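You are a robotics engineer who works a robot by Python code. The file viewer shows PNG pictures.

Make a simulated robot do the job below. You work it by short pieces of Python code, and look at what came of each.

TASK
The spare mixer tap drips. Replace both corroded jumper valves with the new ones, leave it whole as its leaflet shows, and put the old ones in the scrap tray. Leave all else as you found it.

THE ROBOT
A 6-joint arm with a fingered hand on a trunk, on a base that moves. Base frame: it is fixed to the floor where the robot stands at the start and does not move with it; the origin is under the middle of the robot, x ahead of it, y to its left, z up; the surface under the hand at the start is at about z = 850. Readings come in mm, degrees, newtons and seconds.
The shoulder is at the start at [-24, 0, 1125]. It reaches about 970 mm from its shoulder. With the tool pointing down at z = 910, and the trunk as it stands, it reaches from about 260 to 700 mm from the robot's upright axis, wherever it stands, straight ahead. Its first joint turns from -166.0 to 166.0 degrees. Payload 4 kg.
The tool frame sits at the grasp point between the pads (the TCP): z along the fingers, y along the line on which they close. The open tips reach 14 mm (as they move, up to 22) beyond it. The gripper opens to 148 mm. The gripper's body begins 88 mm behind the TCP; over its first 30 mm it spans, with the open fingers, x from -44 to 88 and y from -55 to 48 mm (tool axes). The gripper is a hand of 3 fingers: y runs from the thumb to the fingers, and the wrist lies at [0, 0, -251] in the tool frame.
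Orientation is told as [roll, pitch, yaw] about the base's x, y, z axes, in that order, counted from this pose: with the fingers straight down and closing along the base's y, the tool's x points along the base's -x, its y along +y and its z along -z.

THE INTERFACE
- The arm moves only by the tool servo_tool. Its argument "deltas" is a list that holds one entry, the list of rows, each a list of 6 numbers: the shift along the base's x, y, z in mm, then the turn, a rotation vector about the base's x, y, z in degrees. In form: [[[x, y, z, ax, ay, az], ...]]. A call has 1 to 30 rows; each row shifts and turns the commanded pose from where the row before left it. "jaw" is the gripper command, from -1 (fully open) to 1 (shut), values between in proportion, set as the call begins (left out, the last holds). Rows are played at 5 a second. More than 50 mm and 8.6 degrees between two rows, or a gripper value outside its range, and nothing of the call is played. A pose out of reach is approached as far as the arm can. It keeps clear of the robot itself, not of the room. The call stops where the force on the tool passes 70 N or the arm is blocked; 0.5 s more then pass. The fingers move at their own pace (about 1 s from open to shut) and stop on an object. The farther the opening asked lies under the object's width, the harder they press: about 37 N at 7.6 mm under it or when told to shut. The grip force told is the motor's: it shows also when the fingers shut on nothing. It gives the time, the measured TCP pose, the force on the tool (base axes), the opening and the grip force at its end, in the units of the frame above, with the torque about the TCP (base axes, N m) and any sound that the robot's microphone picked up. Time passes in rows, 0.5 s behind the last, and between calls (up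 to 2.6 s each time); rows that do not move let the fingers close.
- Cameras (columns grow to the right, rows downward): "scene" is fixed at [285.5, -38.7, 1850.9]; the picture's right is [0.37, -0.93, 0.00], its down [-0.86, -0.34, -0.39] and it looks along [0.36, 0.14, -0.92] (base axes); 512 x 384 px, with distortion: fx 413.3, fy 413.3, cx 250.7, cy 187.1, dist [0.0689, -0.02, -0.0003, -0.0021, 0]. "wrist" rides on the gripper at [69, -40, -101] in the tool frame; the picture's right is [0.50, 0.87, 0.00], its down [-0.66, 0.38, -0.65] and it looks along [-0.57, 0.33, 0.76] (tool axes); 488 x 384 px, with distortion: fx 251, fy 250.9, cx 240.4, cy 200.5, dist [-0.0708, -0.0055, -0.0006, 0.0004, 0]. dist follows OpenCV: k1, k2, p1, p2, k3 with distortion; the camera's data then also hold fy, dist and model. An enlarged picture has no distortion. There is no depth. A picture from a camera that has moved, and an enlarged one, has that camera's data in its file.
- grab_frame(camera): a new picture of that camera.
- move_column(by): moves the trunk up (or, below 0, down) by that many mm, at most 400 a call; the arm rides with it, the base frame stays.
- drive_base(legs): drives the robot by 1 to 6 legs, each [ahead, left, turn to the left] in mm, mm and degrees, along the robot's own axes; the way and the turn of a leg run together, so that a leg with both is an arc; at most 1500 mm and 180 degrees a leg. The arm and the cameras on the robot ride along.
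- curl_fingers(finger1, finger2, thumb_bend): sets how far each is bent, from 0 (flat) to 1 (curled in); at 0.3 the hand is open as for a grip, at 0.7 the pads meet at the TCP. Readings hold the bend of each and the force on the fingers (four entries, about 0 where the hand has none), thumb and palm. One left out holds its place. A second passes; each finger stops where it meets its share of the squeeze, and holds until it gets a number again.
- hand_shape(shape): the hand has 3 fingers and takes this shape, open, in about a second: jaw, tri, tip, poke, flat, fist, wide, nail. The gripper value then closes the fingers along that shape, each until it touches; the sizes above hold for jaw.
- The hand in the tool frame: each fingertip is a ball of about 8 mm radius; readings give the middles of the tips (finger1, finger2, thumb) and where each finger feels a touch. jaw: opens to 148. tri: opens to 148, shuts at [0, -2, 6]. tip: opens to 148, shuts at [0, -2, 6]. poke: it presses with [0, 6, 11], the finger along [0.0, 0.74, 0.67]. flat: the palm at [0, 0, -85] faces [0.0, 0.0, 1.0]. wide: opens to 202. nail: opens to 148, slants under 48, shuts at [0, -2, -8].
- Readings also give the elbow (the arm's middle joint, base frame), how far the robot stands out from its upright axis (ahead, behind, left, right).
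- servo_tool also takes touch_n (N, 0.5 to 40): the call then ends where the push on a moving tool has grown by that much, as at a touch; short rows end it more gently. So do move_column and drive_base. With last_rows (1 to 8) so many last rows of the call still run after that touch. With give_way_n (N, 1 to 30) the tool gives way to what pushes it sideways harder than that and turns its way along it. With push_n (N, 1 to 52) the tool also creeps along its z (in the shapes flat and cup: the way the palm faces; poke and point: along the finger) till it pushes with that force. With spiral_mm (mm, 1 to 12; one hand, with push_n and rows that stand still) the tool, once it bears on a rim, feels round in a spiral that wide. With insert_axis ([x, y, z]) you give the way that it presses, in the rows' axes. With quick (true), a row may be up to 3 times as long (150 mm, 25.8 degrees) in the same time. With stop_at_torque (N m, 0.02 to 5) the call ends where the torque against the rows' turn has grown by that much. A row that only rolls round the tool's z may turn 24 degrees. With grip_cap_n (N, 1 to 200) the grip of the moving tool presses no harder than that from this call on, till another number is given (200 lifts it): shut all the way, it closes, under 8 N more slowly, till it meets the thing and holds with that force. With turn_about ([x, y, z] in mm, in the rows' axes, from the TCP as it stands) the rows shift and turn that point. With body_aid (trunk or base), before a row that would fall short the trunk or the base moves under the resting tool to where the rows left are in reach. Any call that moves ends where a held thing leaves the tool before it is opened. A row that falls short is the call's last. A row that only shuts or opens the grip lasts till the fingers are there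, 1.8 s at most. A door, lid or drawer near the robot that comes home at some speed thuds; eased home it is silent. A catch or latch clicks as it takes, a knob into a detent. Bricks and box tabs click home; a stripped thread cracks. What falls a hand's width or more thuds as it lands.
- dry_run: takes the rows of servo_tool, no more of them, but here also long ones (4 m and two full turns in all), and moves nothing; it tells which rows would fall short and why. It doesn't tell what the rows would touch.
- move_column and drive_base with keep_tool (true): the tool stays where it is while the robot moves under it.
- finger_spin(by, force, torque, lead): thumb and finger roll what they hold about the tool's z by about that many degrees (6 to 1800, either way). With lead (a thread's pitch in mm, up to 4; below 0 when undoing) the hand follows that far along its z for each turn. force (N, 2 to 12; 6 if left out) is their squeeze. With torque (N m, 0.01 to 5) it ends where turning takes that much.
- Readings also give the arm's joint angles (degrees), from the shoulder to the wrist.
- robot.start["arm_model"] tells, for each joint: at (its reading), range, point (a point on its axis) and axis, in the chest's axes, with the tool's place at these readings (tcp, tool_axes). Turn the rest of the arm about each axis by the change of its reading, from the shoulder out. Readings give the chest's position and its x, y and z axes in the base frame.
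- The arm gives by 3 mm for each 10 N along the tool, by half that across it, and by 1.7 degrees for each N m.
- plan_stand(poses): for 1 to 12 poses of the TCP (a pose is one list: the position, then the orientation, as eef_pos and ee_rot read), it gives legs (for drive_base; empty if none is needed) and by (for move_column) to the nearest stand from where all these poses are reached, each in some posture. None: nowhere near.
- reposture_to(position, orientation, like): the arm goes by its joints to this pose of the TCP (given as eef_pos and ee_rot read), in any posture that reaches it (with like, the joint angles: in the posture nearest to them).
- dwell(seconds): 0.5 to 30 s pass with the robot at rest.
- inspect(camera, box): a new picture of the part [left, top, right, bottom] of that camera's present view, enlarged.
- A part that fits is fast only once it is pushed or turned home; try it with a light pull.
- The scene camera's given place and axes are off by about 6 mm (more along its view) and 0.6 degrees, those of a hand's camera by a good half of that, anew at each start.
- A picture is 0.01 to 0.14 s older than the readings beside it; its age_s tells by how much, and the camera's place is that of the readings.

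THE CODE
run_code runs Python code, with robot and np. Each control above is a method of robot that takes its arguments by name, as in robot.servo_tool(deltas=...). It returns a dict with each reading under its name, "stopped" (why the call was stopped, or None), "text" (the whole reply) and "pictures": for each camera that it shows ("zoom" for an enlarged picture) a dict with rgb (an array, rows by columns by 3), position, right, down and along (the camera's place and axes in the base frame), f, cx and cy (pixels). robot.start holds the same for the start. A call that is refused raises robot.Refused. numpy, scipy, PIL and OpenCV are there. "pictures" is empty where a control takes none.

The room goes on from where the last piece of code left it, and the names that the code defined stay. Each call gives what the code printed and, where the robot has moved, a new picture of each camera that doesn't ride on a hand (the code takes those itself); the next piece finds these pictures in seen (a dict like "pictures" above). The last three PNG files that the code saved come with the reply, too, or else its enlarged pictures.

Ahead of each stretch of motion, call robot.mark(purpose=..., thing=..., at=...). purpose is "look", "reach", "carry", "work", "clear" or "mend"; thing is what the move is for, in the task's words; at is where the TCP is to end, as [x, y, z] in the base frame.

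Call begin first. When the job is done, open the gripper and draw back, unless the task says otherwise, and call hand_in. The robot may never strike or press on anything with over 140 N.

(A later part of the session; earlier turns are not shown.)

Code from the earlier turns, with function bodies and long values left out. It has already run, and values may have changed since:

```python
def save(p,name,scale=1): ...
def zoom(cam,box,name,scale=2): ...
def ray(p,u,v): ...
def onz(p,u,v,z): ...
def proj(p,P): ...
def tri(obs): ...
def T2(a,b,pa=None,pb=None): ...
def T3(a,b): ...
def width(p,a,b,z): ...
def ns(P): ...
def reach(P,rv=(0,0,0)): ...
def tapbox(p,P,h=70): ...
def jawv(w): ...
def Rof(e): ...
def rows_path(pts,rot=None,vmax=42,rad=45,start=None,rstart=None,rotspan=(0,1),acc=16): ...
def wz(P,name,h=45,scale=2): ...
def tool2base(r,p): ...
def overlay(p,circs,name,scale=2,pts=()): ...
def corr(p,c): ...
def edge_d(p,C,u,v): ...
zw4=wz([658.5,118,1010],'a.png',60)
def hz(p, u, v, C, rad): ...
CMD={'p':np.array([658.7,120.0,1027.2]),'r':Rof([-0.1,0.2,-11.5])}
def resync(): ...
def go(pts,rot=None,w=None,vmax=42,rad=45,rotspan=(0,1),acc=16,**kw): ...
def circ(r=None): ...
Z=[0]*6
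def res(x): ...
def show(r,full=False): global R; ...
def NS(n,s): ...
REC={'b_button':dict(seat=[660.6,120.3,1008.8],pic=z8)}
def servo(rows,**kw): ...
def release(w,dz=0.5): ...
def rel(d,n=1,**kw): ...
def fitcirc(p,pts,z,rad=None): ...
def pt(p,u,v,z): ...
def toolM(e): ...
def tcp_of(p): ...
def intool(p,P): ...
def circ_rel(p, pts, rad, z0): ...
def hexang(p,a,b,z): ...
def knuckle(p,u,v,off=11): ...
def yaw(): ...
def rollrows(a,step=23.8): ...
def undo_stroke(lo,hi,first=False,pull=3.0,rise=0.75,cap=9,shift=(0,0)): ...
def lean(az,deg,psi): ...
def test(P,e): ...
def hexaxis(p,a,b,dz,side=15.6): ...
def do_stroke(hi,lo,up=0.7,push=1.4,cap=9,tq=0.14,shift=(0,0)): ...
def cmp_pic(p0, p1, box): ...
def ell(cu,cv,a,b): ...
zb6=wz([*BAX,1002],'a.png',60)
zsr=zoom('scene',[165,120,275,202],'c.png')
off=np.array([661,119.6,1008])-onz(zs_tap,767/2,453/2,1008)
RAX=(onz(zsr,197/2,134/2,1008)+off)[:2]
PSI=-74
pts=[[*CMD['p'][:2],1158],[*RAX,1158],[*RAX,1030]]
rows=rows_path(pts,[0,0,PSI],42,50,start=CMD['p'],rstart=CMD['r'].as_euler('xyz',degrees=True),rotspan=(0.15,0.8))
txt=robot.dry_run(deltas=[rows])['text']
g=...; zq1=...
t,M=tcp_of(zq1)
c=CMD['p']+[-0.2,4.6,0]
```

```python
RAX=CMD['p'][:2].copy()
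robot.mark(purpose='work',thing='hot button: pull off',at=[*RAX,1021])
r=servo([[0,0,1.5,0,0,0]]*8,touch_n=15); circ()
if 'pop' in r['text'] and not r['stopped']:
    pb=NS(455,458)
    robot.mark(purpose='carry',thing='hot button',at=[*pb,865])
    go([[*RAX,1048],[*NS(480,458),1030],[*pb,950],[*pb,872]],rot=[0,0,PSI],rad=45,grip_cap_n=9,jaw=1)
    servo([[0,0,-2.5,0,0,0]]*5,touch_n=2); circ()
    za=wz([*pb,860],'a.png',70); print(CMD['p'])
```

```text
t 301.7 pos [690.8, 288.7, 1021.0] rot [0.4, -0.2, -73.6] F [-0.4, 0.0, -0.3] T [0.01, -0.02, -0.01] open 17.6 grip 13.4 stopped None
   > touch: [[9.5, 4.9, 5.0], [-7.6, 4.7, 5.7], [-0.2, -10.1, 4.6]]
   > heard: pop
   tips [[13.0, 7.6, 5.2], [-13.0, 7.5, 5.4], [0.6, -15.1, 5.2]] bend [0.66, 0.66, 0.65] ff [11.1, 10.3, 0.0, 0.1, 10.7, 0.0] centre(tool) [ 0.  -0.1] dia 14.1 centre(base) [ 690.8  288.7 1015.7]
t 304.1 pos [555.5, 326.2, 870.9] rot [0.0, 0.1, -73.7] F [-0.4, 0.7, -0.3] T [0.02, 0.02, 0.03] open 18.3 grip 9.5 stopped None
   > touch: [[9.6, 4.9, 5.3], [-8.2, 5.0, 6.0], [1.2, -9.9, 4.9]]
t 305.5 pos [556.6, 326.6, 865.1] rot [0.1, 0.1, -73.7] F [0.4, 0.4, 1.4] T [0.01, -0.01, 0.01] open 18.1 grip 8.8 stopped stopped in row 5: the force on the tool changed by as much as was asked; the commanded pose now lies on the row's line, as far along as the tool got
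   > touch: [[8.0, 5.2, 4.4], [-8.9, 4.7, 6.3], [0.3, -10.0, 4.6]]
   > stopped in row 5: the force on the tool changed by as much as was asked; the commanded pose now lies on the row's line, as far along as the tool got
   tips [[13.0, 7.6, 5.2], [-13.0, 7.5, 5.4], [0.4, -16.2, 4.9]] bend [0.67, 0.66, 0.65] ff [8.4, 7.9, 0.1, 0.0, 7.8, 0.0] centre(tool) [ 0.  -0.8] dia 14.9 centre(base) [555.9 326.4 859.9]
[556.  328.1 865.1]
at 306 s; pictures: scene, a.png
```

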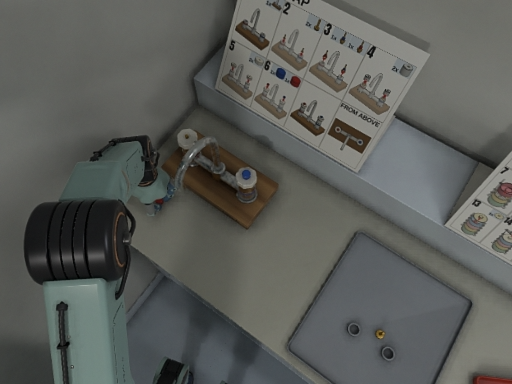

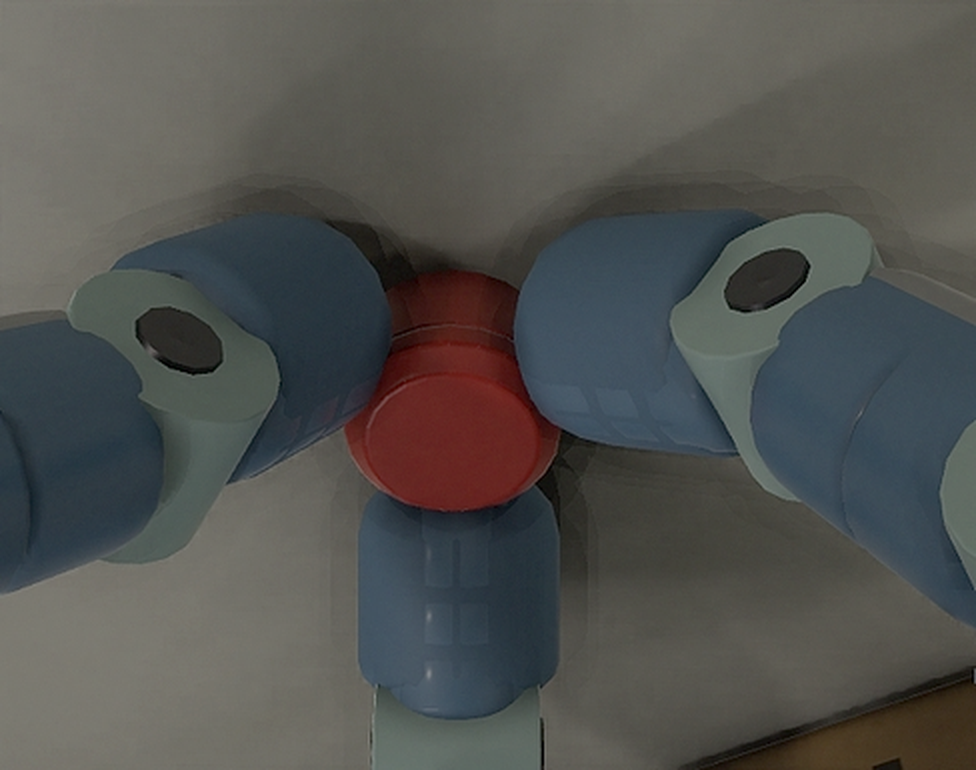

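```python
REC['r_button']=dict(park=CMD['p'].copy())
robot.mark(purpose='clear',thing='hot button',at=[*pb,900])
release(32,0.5)
REC['r_button']['parkpic']=wz([*pb,860],'a.png',60); REC['r_button']['park']=CMD['p'].copy()
robot.mark(purpose='reach',thing='hot handle',at=[*RAX,992])
go([[*pb,975],[*NS(540,457),1045],[*RAX,1045],[*RAX,992]],rot=[0,0,PSI],w=63,rad=45)
servo([Z,Z,Z],jaw=1,grip_cap_n=10); circ()
REC['r_handle']=dict(seat=CMD['p'].copy(),pic=wz([*RAX,990],'b.png',70))
```

```text
t 306.6 pos [555.9, 326.4, 864.1] rot [0.1, 0.1, -73.7] F [0.1, 0.7, 1.8] T [-0.06, 0.01, 0.02] open 33.0 grip 0.1 stopped None
   > touch: [-, -, [-0.9, -26.2, 14.6]]
t 309.0 pos [691.4, 290.3, 991.6] rot [0.0, 0.1, -73.7] F [0.2, 0.1, -1.0] T [-0.03, -0.02, 0.01] open 61.8 grip 0.1 stopped None
t 310.6 pos [690.9, 290.3, 992.1] rot [0.1, 0.1, -73.7] F [0.6, 0.1, 0.3] T [0.01, 0.01, 0.03] open 44.8 grip 9.6 stopped None
   > mean force: [0.1, -0.08, 0.0]
   > touch: [[21.0, 12.4, 6.4], [-22.1, 11.9, 6.4], [-0.4, -24.5, 5.7]]
   tips [[26.2, 14.9, 6.2], [-26.1, 14.5, 6.2], [0.8, -29.7, 6.5]] bend [0.58, 0.58, 0.58] ff [9.2, 9.4, 0.0, 0.0, 9.5, 0.0] centre(tool) [0.2 0.2] dia 43.8 centre(base) [691.1 290.5 985.8]
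at 311 s; pictures: scene, a.png, b.png
```

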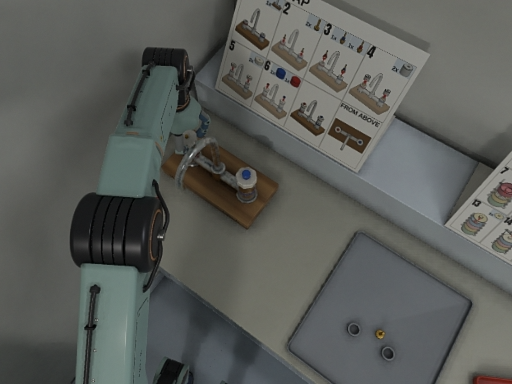

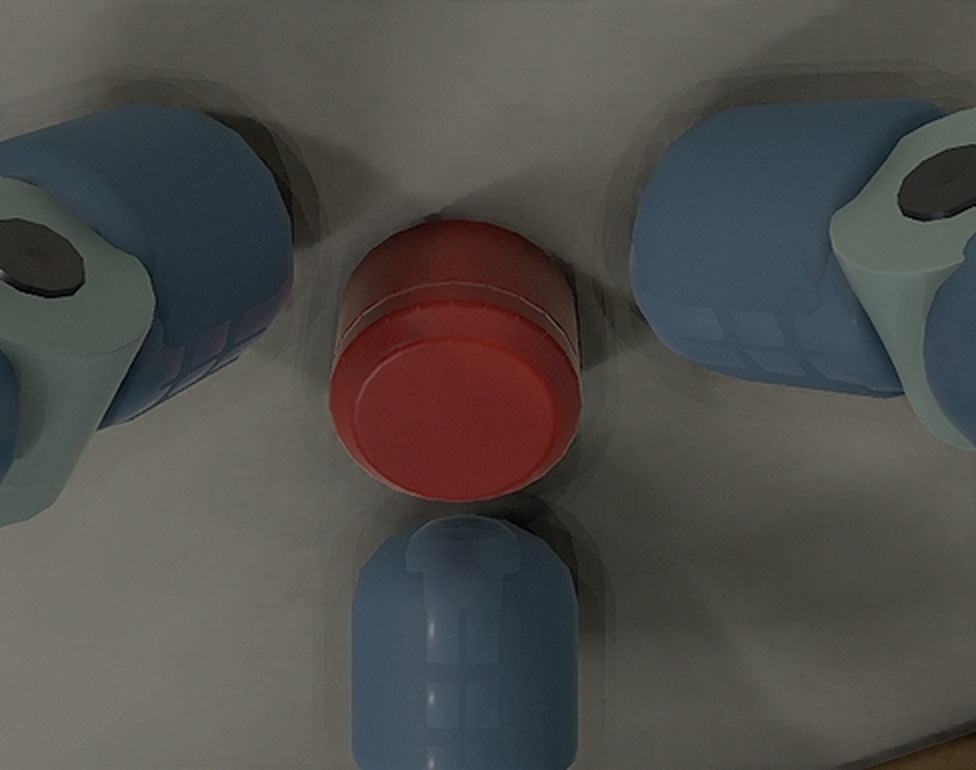

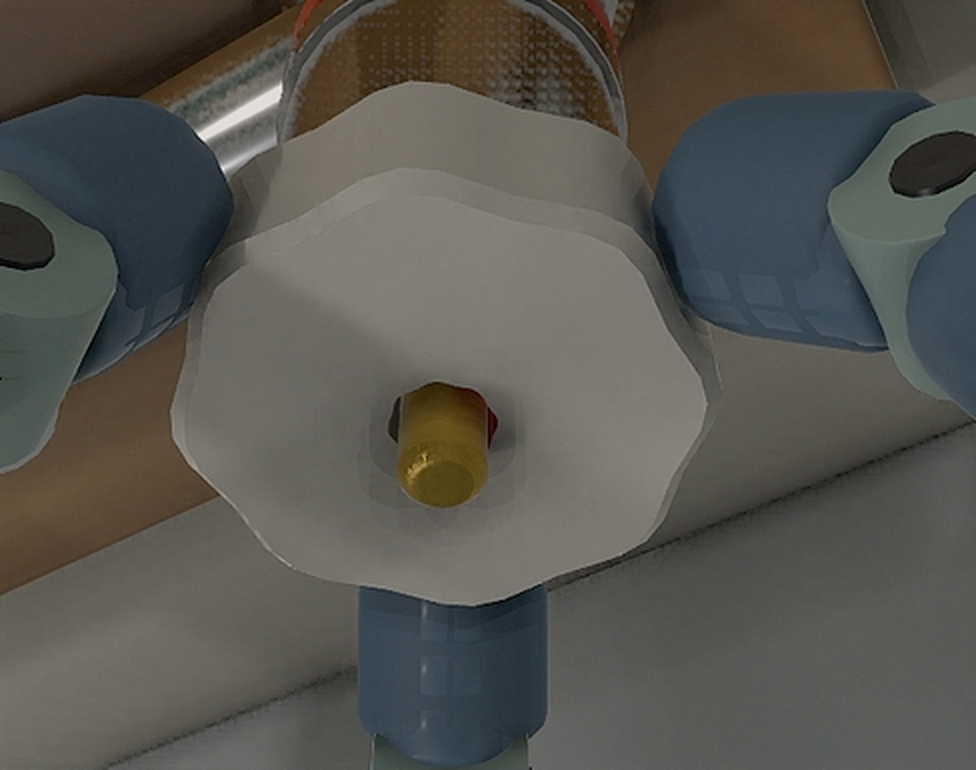

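```python
ph=NS(385,460)
robot.mark(purpose='carry',thing='hot handle',at=[*ph,865])
go([[*RAX,1055],[*NS(440,459),1020],[*ph,950],[*ph,872]],rot=[0,0,PSI],rad=32,acc=9)
servo([[0,0,-2.5,0,0,0]]*5,touch_n=2); circ(); print(CMD['p'])
za=wz([*ph,865],'a.png',90)
```

```text
t 313.8 pos [488.2, 348.2, 871.4] rot [0.1, 0.1, -73.7] F [-0.2, 0.3, 0.4] T [-0.01, 0.03, -0.01] open 44.9 grip 10.1 stopped None
   > touch: [[20.4, 12.9, 6.0], [-21.9, 10.4, 6.0], [0.4, -25.3, 5.4]]
t 315.2 pos [488.1, 346.4, 865.0] rot [0.0, 0.1, -73.7] F [-0.7, 0.2, 1.1] T [0.02, 0.05, 0.0] open 44.9 grip 10.5 stopped stopped in row 4: the force on the tool changed by as much as was asked; the commanded pose now lies on the row's line, as far along as the tool got
   > touch: [[20.7, 12.3, 4.7], [-22.2, 11.1, 6.5], [0.6, -25.1, 5.4]]
   > stopped in row 4: the force on the tool changed by as much as was asked; the commanded pose now lies on the row's line, as far along as the tool got
   tips [[26.0, 14.9, 5.6], [-25.7, 13.3, 3.8], [0.8, -29.7, 6.5]] bend [0.59, 0.58, 0.58] ff [9.2, 9.9, 0.0, 0.1, 9.8, 0.1] centre(tool) [ 0.6 -0.2] dia 43.1 centre(base) [487.8 346.9 859.7]
[488.8 347.7 865. ]
at 315 s; pictures: scene, a.png
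```

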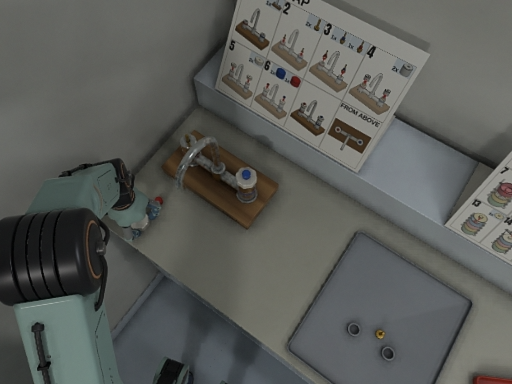

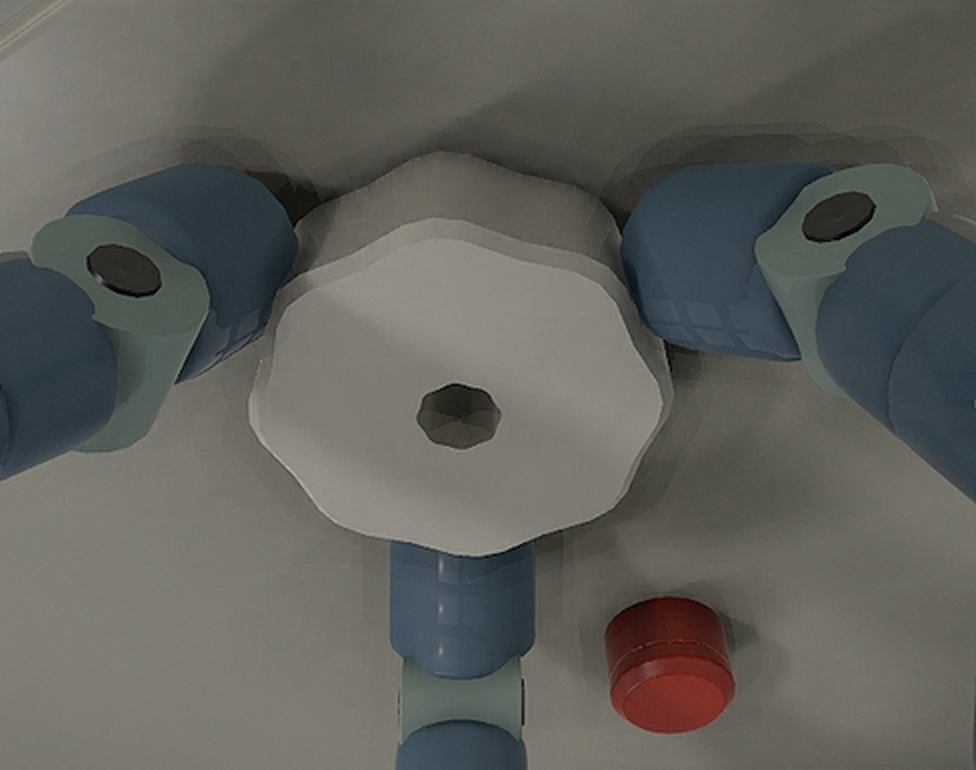

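```python
robot.mark(purpose='clear',thing='hot handle',at=[*ph,900])
release(59,1.0)
REC['r_handle']['parkpic']=wz([*ph,865],'a.png',70); REC['r_handle']['park']=CMD['p'].copy()
robot.mark(purpose='reach',thing='hot shroud',at=[*RAX,971.5])
go([[*ph,965],[*NS(530,457),1045],[*RAX,1045],[*RAX,971.5]],rot=[0,0,PSI],rad=45)
servo([Z,Z,Z],jaw=1,grip_cap_n=10); circ()
REC['r_shroud']=dict(seat=CMD['p'].copy(),pic=wz([*RAX,972],'b.png',70))
```

```text
t 315.8 pos [489.1, 346.2, 866.2] rot [0.1, 0.1, -73.7] F [0.6, -0.8, -0.1] T [0.0, -0.02, -0.03] open 49.2 grip 0.0 stopped None
t 318.8 pos [690.7, 288.5, 971.5] rot [0.0, 0.1, -73.7] F [0.4, 0.4, 0.5] T [0.0, -0.01, -0.03] open 59.3 grip 0.0 stopped None
t 320.4 pos [690.6, 288.7, 971.6] rot [0.1, 0.1, -73.7] F [0.1, -0.6, -0.4] T [-0.03, 0.0, -0.02] open 37.1 grip 10.1 stopped None
   > mean force: [-0.12, -0.04, 0.2]
   > touch: [[16.6, 10.5, 4.7], [-16.9, 11.5, 4.6], [1.1, -18.1, 5.0]]
   tips [[21.5, 13.8, 5.0], [-22.9, 12.9, 5.4], [-0.3, -23.8, 5.1]] bend [0.61, 0.61, 0.6] ff [8.1, 8.4, 0.0, 0.0, 8.1, 0.0] centre(tool) [-0.5  1.4] dia 34.4 centre(base) [692.1 288.7 966.4]
at 320 s; pictures: scene, a.png, b.png
```

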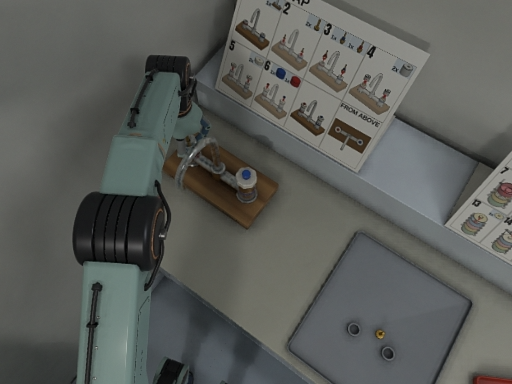

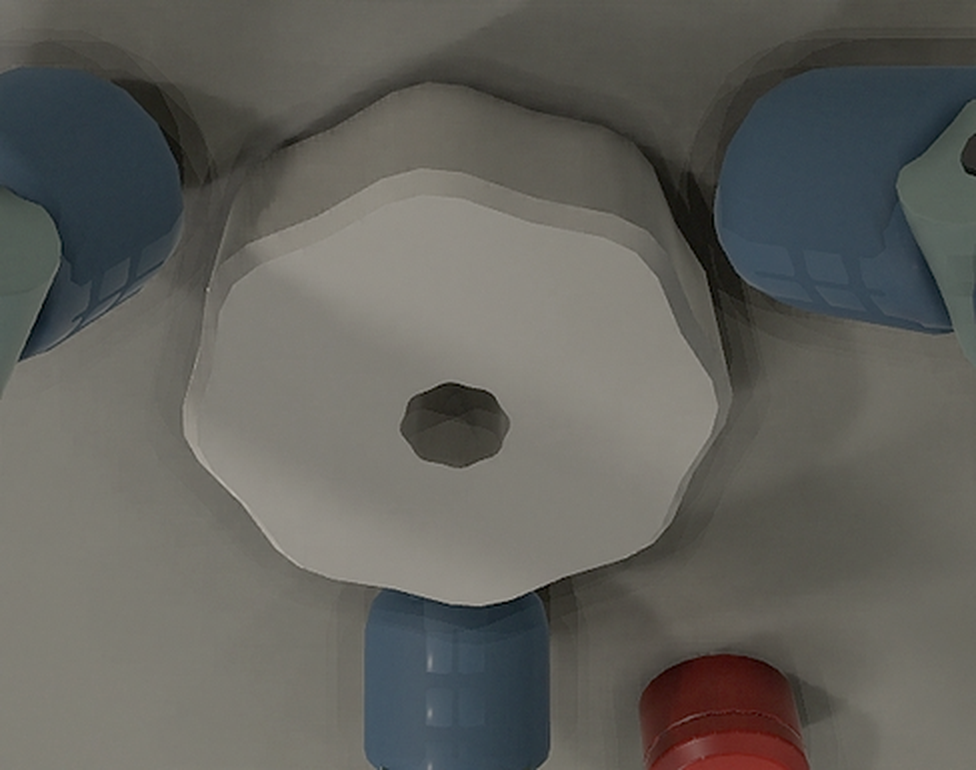

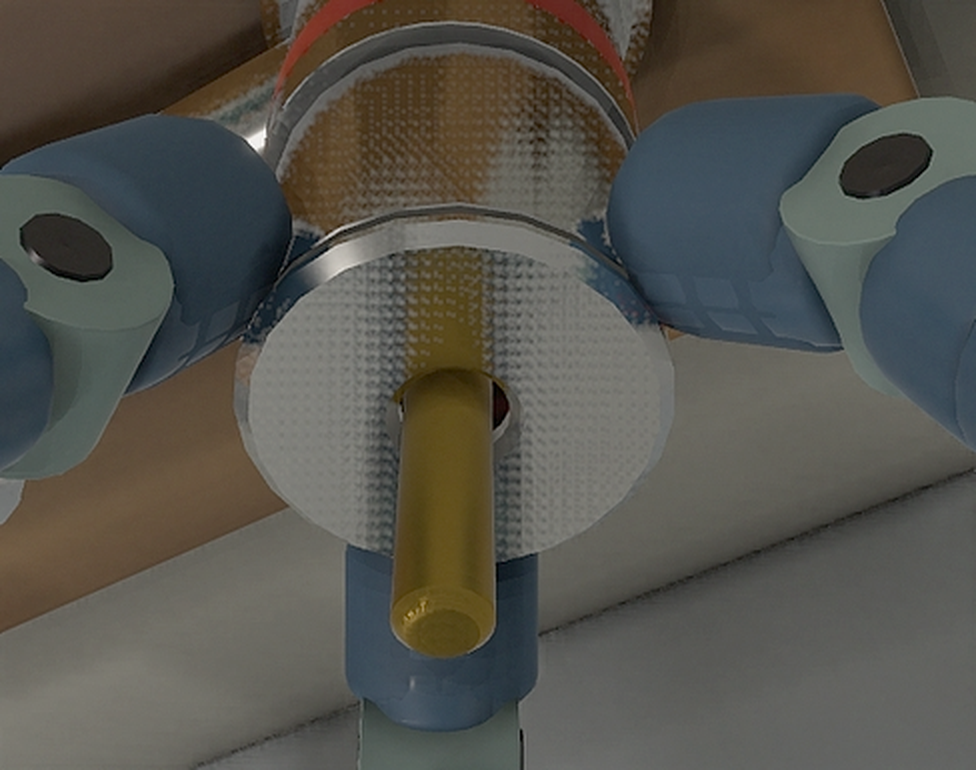

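```python
ps=NS(380,374)
robot.mark(purpose='carry',thing='hot shroud',at=[*ps,881])
c=RAX+[-0.9,0.2]
go([[*c,980],[*c,1078],[*NS(500,458),1030],[*NS(385,440),945],[*ps,925],[*ps,887]],rot=[0,0,PSI],rad=36,acc=9)
servo([[0,0,-2.5,0,0,0]]*5,touch_n=2); circ(); print(CMD['p'])
za=wz([*ps,880],'a.png',90)
zsr2=zoom('scene',[165,120,225,170],'b.png')
```

```text
t 323.7 pos [461.5, 264.2, 887.2] rot [0.0, 0.2, -73.7] F [1.0, -0.6, -0.4] T [-0.01, -0.01, -0.03] open 36.5 grip 9.8 stopped None
   > touch: [[16.9, 11.5, 5.6], [-16.9, 11.7, 4.9], [1.0, -17.9, 5.1]]
t 325.1 pos [462.4, 263.6, 882.7] rot [0.1, 0.1, -73.7] F [0.5, -0.5, 0.1] T [0.01, 0.01, 0.03] open 35.4 grip 10.3 stopped stopped in row 4: the force on the tool changed by as much as was asked; the commanded pose now lies on the row's line, as far along as the tool got
   > touch: [[17.6, 12.4, 5.0], [-17.7, 12.3, 5.1], [0.5, -17.3, 4.9]]
   > stopped in row 4: the force on the tool changed by as much as was asked; the commanded pose now lies on the row's line, as far along as the tool got
   tips [[22.5, 13.0, 5.1], [-21.9, 13.9, 4.8], [0.0, -23.0, 3.8]] bend [0.6, 0.6, 0.61] ff [9.8, 8.6, 0.0, 0.0, 7.5, 0.1] centre(tool) [0.1 2. ] dia 34.0 centre(base) [464.3 264.2 878.1]
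[462.2 265.8 882.8]
at 325 s; pictures: scene, a.png, b.png
```

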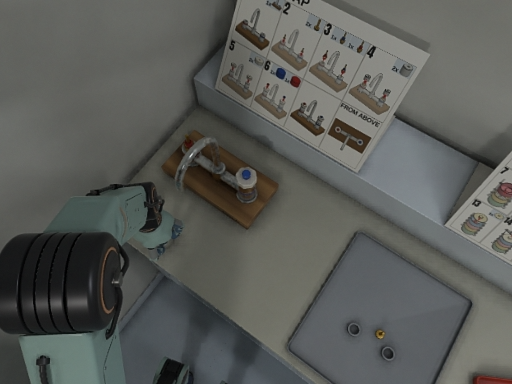

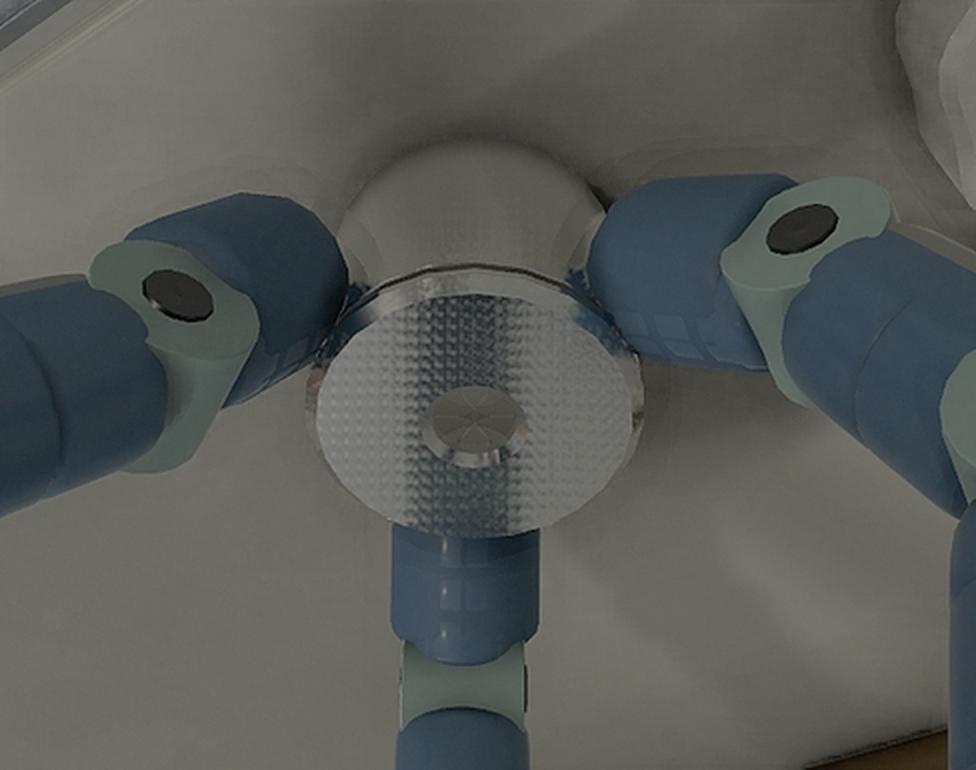

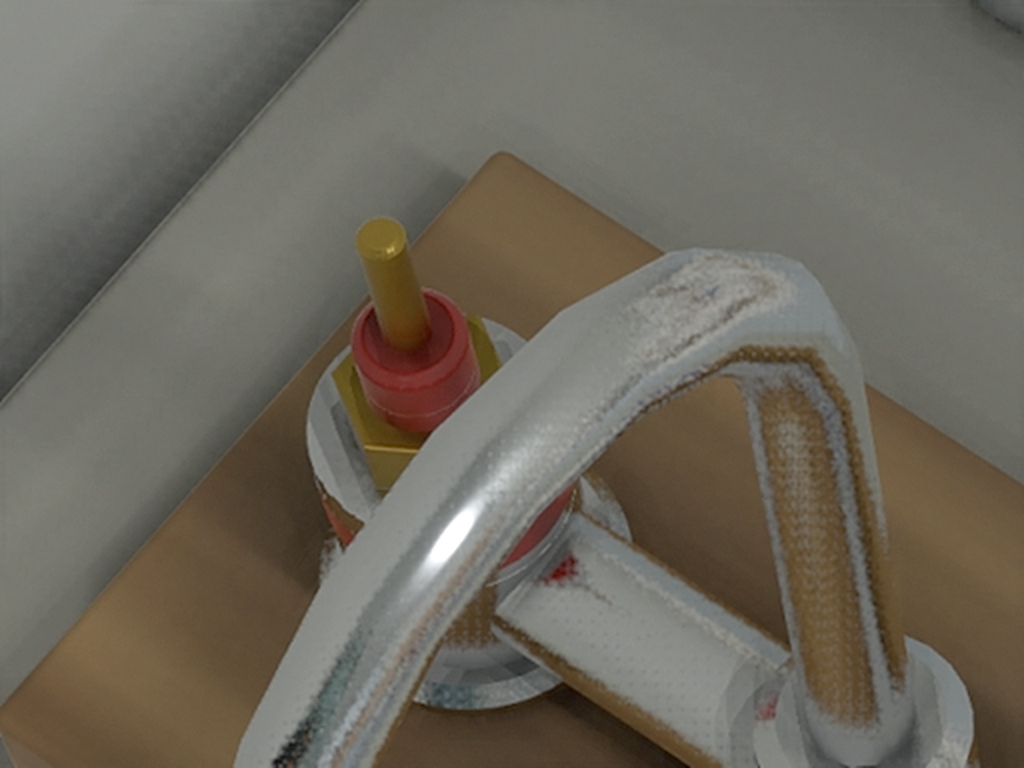

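```python
T=np.array([648.5,118.5])
for z in (1105,1125):
    for u,v in ((690,590),(777,615),(745,708),(672,665)):
        P=onz(zsr,u/2,v/2,z)+off*0.9; print(z,P[:2]-T,round(np.linalg.norm(P[:2]-T),1))
print('red s',ns(np.r_[RAX,0]))
print('hex',(lambda A,B:(np.degrees(np.arctan2((B-A)[1],(B-A)[0]))-90)%60)(onz(zsr2,364/2,446/2,953),onz(zsr2,415/2,450/2,953)),(lambda A,B:(np.degrees(np.arctan2((B-A)[1],(B-A)[0]))-90)%60)(onz(zsr2,333/2,375/2,953),onz(zsr2,364/2,446/2,953)))
zz=zoom('scene',[150,60,230,140],'a.png')
```

```text
1105 [-66.4 -13.9] 67.8
1105 [-64.9 -33.1] 72.8
1105 [-86.9 -34.7] 93.6
1105 [-83.6 -16.9] 85.3
1125 [-74.2 -17.7] 76.3
1125 [-72.8 -36.3] 81.4
1125 [-94.3 -37.9] 101.6
1125 [-91.  -20.6] 93.3
red s [594.6 455.1   0. ]
hex 16.6137360814094 15.772665756791667
at 325 s; pictures: a.png
```

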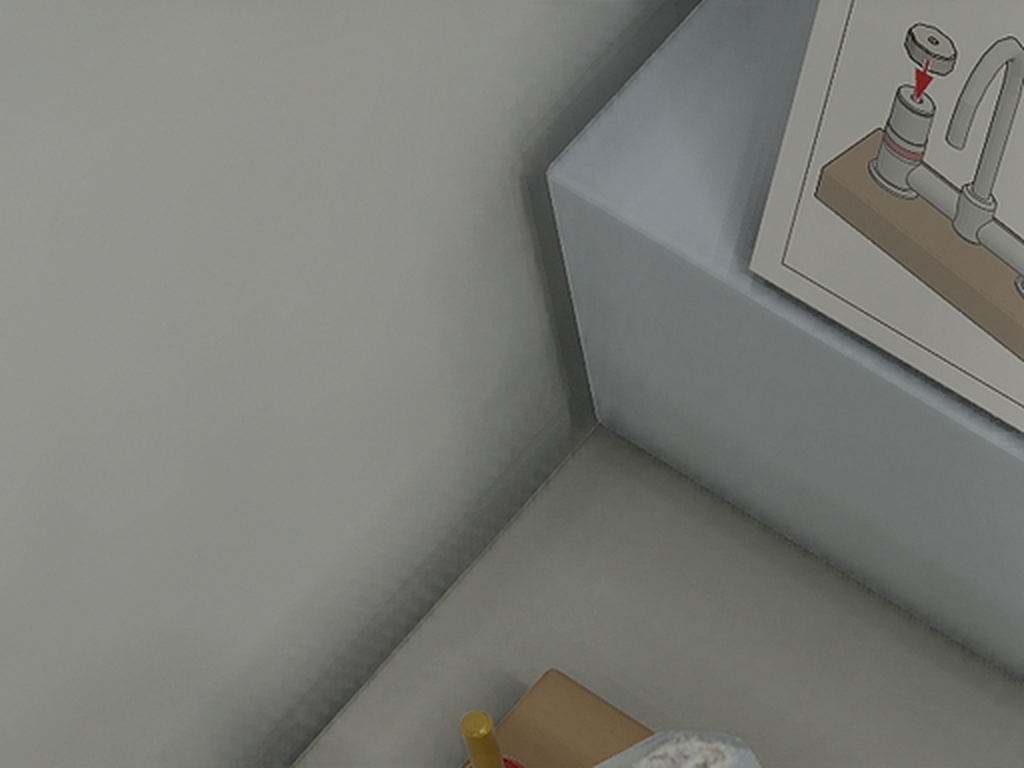

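```python
robot.mark(purpose='clear',thing='hot shroud',at=[*ps,920])
release(50,0)
REC['r_shroud']['parkpic']=wz([*ps,880],'a.png',70); REC['r_shroud']['park']=CMD['p'].copy()
robot.mark(purpose='reach',thing='hot headwork',at=[*RAX,956])
go([[*ps,930],[*NS(385,440),950],[*NS(520,458),1045],[*RAX,1045],[*RAX,957.5]],rot=[0,0,PSI],rad=40)
zk=wz([*RAX,955],'b.png',60)
```

```text
t 326.0 pos [462.4, 263.6, 882.6] rot [0.1, 0.1, -73.7] F [-0.5, -0.1, 0.8] T [0.01, 0.01, -0.01] open 50.7 grip 0.1 stopped None
   > mean force: [-0.04, -0.03, 0.1]
t 329.0 pos [692.1, 288.7, 954.9] rot [0.0, 0.1, -73.7] F [-0.6, -0.4, -0.5] T [-0.01, -0.01, -0.01] open 51.0 grip 0.1 stopped None
at 329 s; pictures: scene, a.png, b.png
```

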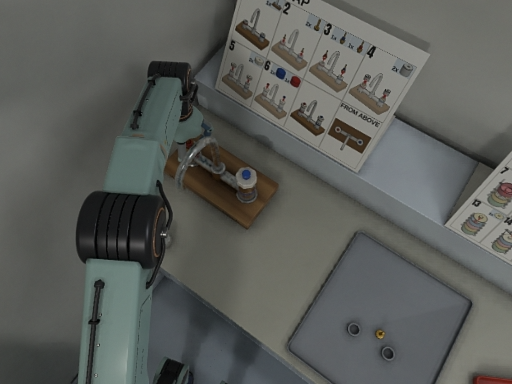

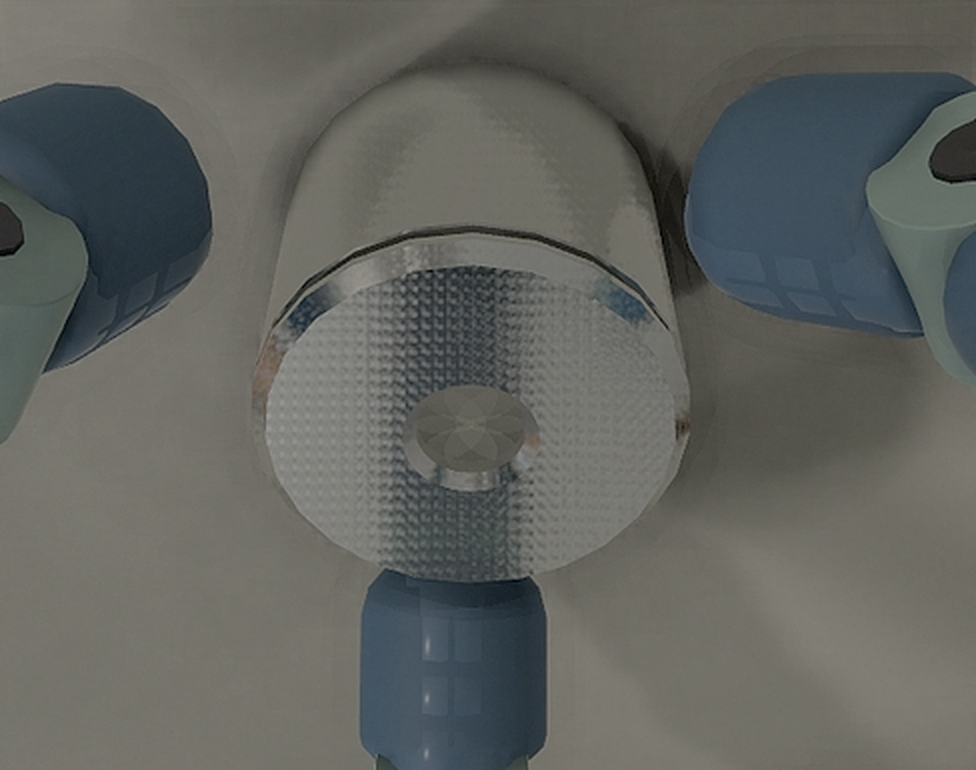

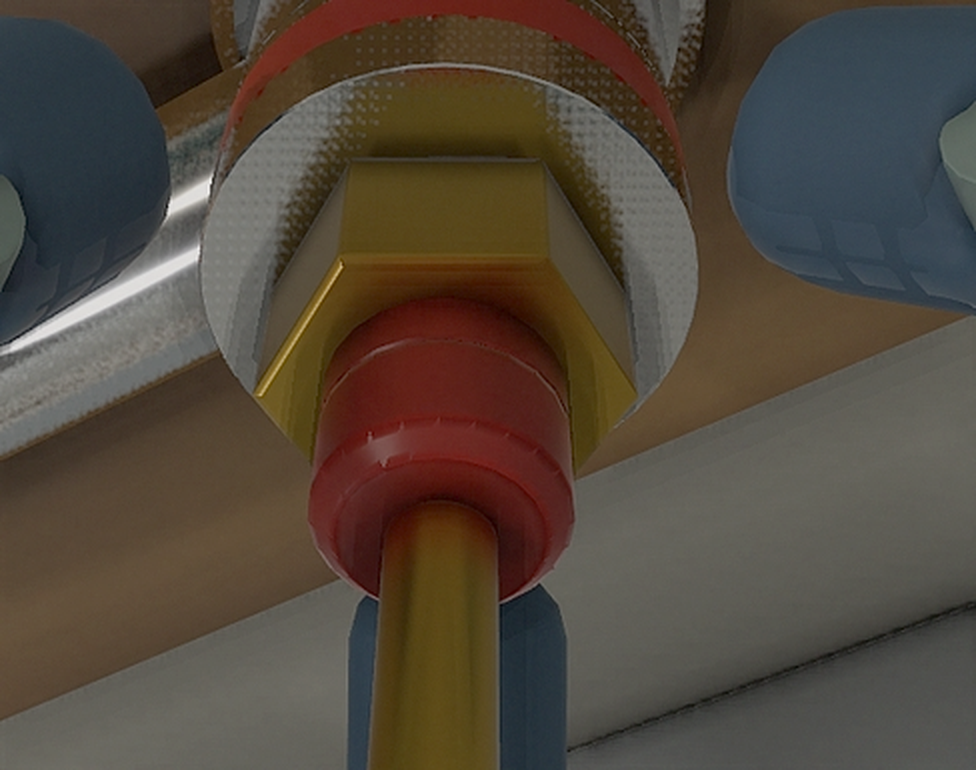

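```python
d,Cc,e=circ_rel(zk,[(450,64),(290,113),(201,255),(610,116),(699,262),(250,395),(650,393)],21.5,940); print(d,Cc,e,hexang(zk,(349,159),(544,160),Cc[2]))
dd=np.array([d[0],d[1],d[2]+15.2])
if np.linalg.norm(dd)<4:
    servo([[*dd,0,0,0]])
    robot.mark(purpose='work',thing='hot headwork: unscrew',at=list(CMD['p']))
    servo([Z,Z,Z,Z],jaw=1,grip_cap_n=16); circ()
    servo([[0,0,0,0,0,4]]*5,stop_at_torque=0.55); circ()
    zk_2=wz([*RAX,955],'a.png',60); print(CMD['p'])
```

```text
[ -0.4  -0.  -12.4] [690.6 289.  940.4] 0.18238234299377964 (np.float64(15.954569756712054), np.float64(15.878277302738743))
t 329.6 pos [688.7, 288.6, 958.3] rot [0.1, 0.1, -73.7] F [0.3, 0.7, 0.5] T [0.04, 0.02, 0.03] open 51.0 grip 0.1 stopped None
t 331.9 pos [690.3, 289.4, 957.3] rot [0.1, 0.1, -73.7] F [0.8, 0.8, -0.5] T [-0.01, 0.02, 0.01] open 23.5 grip 16.3 stopped None
   > mean force: [0.29, 0.08, 0.05]
   > touch: [[12.6, 7.0, 4.8], [-11.8, 7.3, 5.0], [-0.2, -12.3, 4.8]]
   tips [[15.9, 8.2, 4.5], [-16.4, 9.4, 4.9], [-1.2, -17.1, 5.4]] bend [0.65, 0.65, 0.64] ff [13.1, 13.2, 0.0, 0.0, 12.1, 0.0] centre(tool) [-0.5  0.9] dia 20.0 centre(base) [691.3 289.1 952.4]
t 333.3 pos [689.4, 290.1, 957.3] rot [0.1, 0.2, -54.3] F [-1.9, 4.2, -1.6] T [0.0, 0.03, -0.3] open 22.5 grip 16.3 stopped None
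   > touch: [[9.9, 8.3, 5.5], [-14.7, 4.5, 5.7], [0.1, -13.1, 3.8]]
   tips [[12.8, 12.5, 4.8], [-19.1, 6.7, 5.6], [-1.2, -17.1, 5.4]] bend [0.65, 0.64, 0.64] ff [14.6, 17.5, 0.1, 0.0, 16.3, 0.0] centre(tool) [-1.6  1.2] dia 20.6 centre(base) [691.3 289.5 952. ]
[690.  290.  960.3]
at 333 s; pictures: scene, a.png
```

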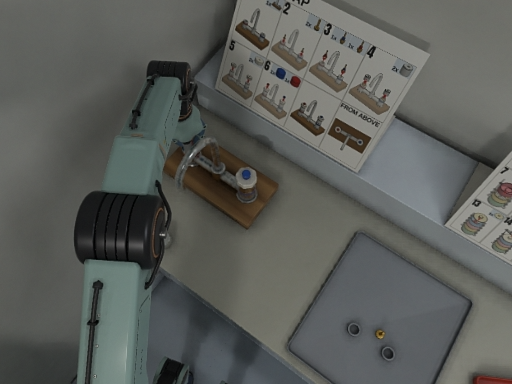

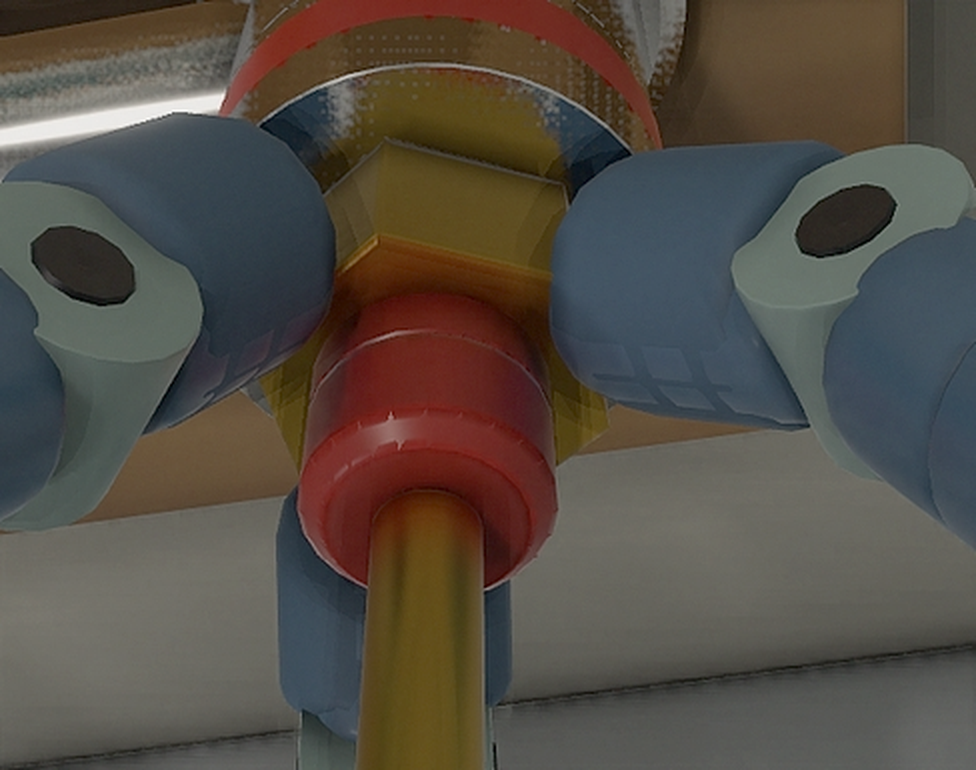

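```python
print(hexang(zk_2,(386,141),(563,184),940.4))
servo([[-0.4,0.9,0,0,0,3],[0,0,0,0,0,3],[0,0,0,0,0,3],[0,0,0,0,0,3]],stop_at_torque=0.3); circ()
zk_3=wz([*RAX,955],'a.png',60)
```

```text
(np.float64(20.275865144624703), np.float64(15.270052301800298))
t 334.6 pos [690.3, 285.9, 956.5] rot [0.3, -0.2, -41.8] F [5.8, -4.2, -0.2] T [-0.01, 0.0, -0.03] open 22.3 grip 16.0 stopped None
   > touch: [[13.2, 4.8, 5.8], [-8.9, 8.3, 5.7], [1.2, -12.2, 5.3]]
   tips [[19.2, 5.6, 6.4], [-12.9, 11.6, 5.2], [-1.2, -17.1, 5.4]] bend [0.64, 0.65, 0.64] ff [15.3, 12.4, 0.0, 0.0, 14.2, 0.0] centre(tool) [1.7 0.8] dia 20.3 centre(base) [689.6 287.6 950.8]
at 335 s; pictures: scene, a.png
```

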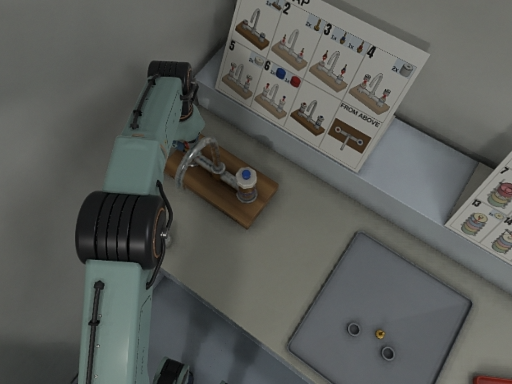

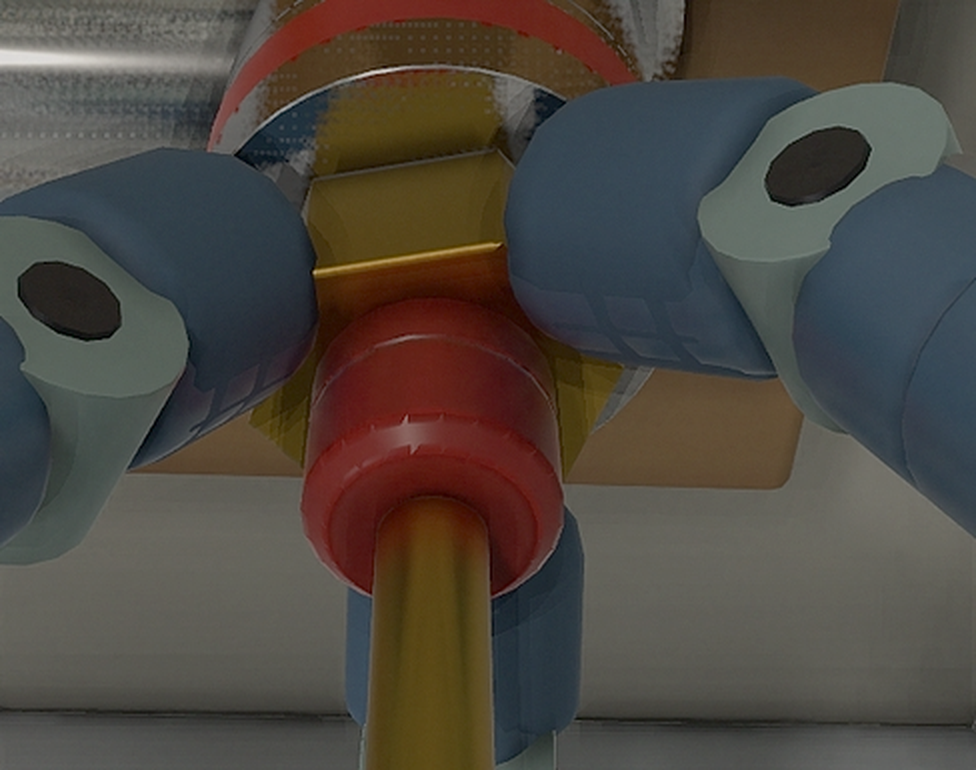

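```python
servo([Z],jaw=jawv(38),grip_cap_n=9)
servo([[0.4,-0.9,13,0,0,0]]+rollrows(-105-yaw(),step=21))
servo(rollrows(-155-yaw(),step=8.4),stop_at_torque=0.15); print(CMD['p'],R['joint angles'])
zk_4=wz([*RAX,965],'a.png',60)
```

```text
t 336.6 pos [690.4, 285.7, 956.1] rot [0.4, -0.1, -42.0] F [0.2, -0.6, -0.2] T [-0.02, -0.04, -0.03] open 37.3 grip 0.1 stopped None
   > mean force: [0.28, 0.47, 0.49]
t 337.9 pos [689.6, 288.9, 971.3] rot [-0.1, -0.1, -104.8] F [0.1, 0.1, 0.3] T [0.01, -0.02, 0.03] open 37.5 grip 0.0 stopped None
t 339.4 pos [689.7, 288.9, 971.7] rot [-0.3, -0.2, -154.7] F [-0.8, -0.4, -0.6] T [0.04, -0.02, -0.01] open 37.5 grip 0.0 stopped None
[690.  290.  973.3] [-18.1, 46.0, 0.0, 59.1, -2.4, 67.9, 83.6]
at 339 s; pictures: scene, a.png
```

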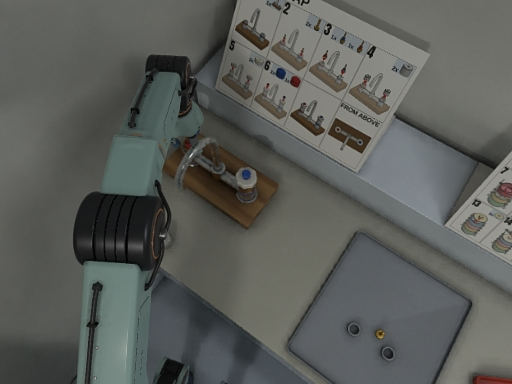

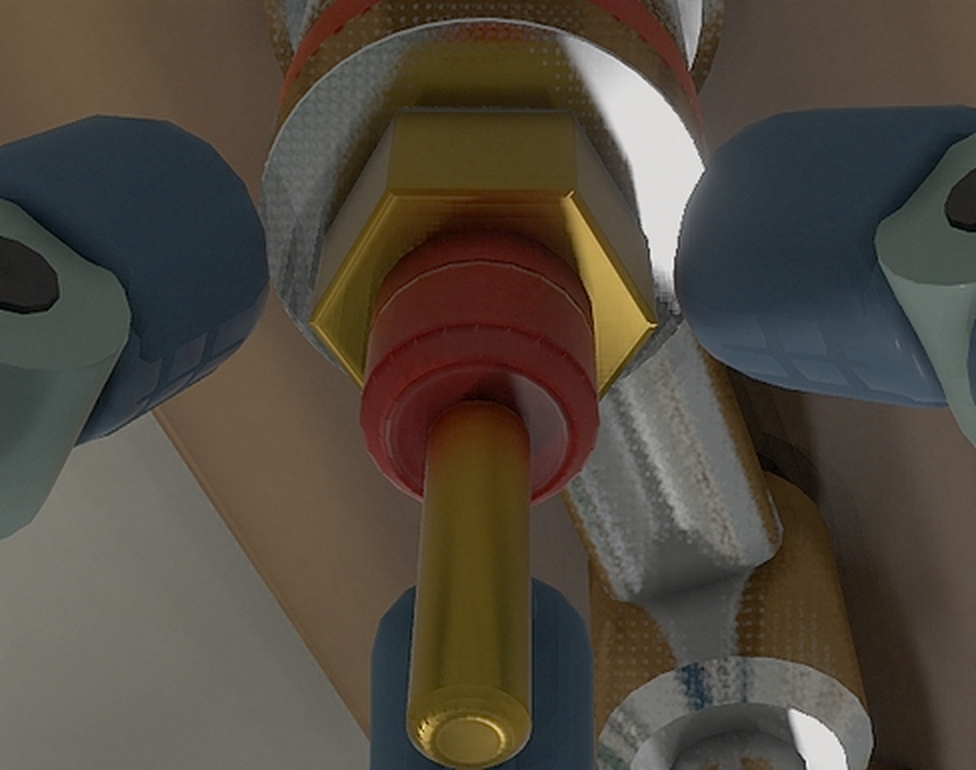

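```python
d,Cc,e=circ_rel(zk_4,[(483,18),(335,68),(262,180),(635,70),(706,175),(300,320),(680,322)],21.5,940); print(d,Cc,e)
sh=np.array([d[0]*0.7,d[1]*0.7,d[2]+29.5]); print(sh)
if np.linalg.norm(sh)<4:
    servo([[*sh,0,0,0]])
    servo([Z]+rollrows(-15-yaw())+[[0,0,3,0,0,0],Z,Z,Z],jaw=1,grip_cap_n=9); circ()
    nst=1
    for i in range(2):
        undo_stroke(-156,-15,rise=0.75); nst+=1
    zk_5=wz([*RAX,965],'a.png',60); print(CMD['p'])
```

```text
[  1.    0.7 -31.6] [691.  287.4 938.1] 0.26560283507305016
[ 0.7  0.5 -2.1]
t 340.0 pos [689.8, 287.1, 970.3] rot [-0.2, -0.3, -154.7] F [-0.2, 0.1, 0.0] T [0.01, 0.03, -0.03] open 37.5 grip 0.0 stopped None
t 343.2 pos [691.0, 288.2, 970.8] rot [-0.1, -0.1, -14.5] F [1.1, -0.6, -4.0] T [-0.02, -0.02, -0.03] open 13.4 grip 8.4 stopped None
   > mean force: [2.09, -0.19, -3.09]
   > touch: [[9.1, 4.7, 5.6], [-7.9, 4.4, 6.1], [0.5, -8.9, 5.6]]
   tips [[13.0, 8.1, 5.4], [-12.5, 7.2, 6.2], [1.0, -14.8, 5.9]] bend [0.66, 0.66, 0.66] ff [8.0, 8.8, 0.0, 0.1, 9.3, 0.0] centre(tool) [0.5 0. ] dia 13.7 centre(base) [690.5 288.4 965. ]
t 346.3 pos [688.6, 290.0, 969.5] rot [0.1, -0.1, -155.8] F [0.7, 0.0, -0.1] T [0.01, 0.0, -0.01] open 27.8 grip 0.2 stopped None
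t 349.4 pos [691.5, 289.8, 972.0] rot [-0.1, 0.2, -14.4] F [2.6, -1.3, -3.8] T [0.0, 0.0, -0.06] open 14.5 grip 8.9 stopped None
   > mean force: [1.42, -1.81, -3.41]
   > touch: [[9.0, 4.8, 4.6], [-7.8, 4.1, 6.4], [1.3, -9.3, 5.6]]
   tips [[13.0, 7.9, 5.5], [-13.3, 6.8, 5.4], [-0.4, -14.3, 6.6]] bend [0.66, 0.67, 0.66] ff [7.6, 7.4, 0.0, 0.1, 8.7, 0.1] centre(tool) [0.1 0.5] dia 13.7 centre(base) [691.5 290.3 966.2]
t 352.6 pos [689.8, 288.7, 971.1] rot [-0.2, -0.2, -155.9] F [0.4, -0.3, -0.9] T [-0.01, 0.0, -0.01] open 28.2 grip 0.1 stopped None
t 355.8 pos [691.4, 288.6, 971.2] rot [0.2, 0.1, -14.6] F [0.5, -3.1, -4.8] T [-0.01, -0.01, -0.01] open 15.0 grip 9.4 stopped None
   > mean force: [1.2, -2.49, -4.76]
   > touch: [[9.1, 4.9, 5.4], [-8.4, 4.1, 5.2], [1.8, -9.2, 5.5]]
   tips [[13.4, 8.1, 5.5], [-13.3, 6.6, 6.3], [0.1, -14.2, 6.4]] bend [0.66, 0.67, 0.66] ff [6.8, 6.8, 0.0, 0.1, 9.1, 0.0] centre(tool) [0.4 0.7] dia 13.9 centre(base) [691.2 289.4 965.1]
[690.6 290.5 975.8]
at 356 s; pictures: scene, a.png
```

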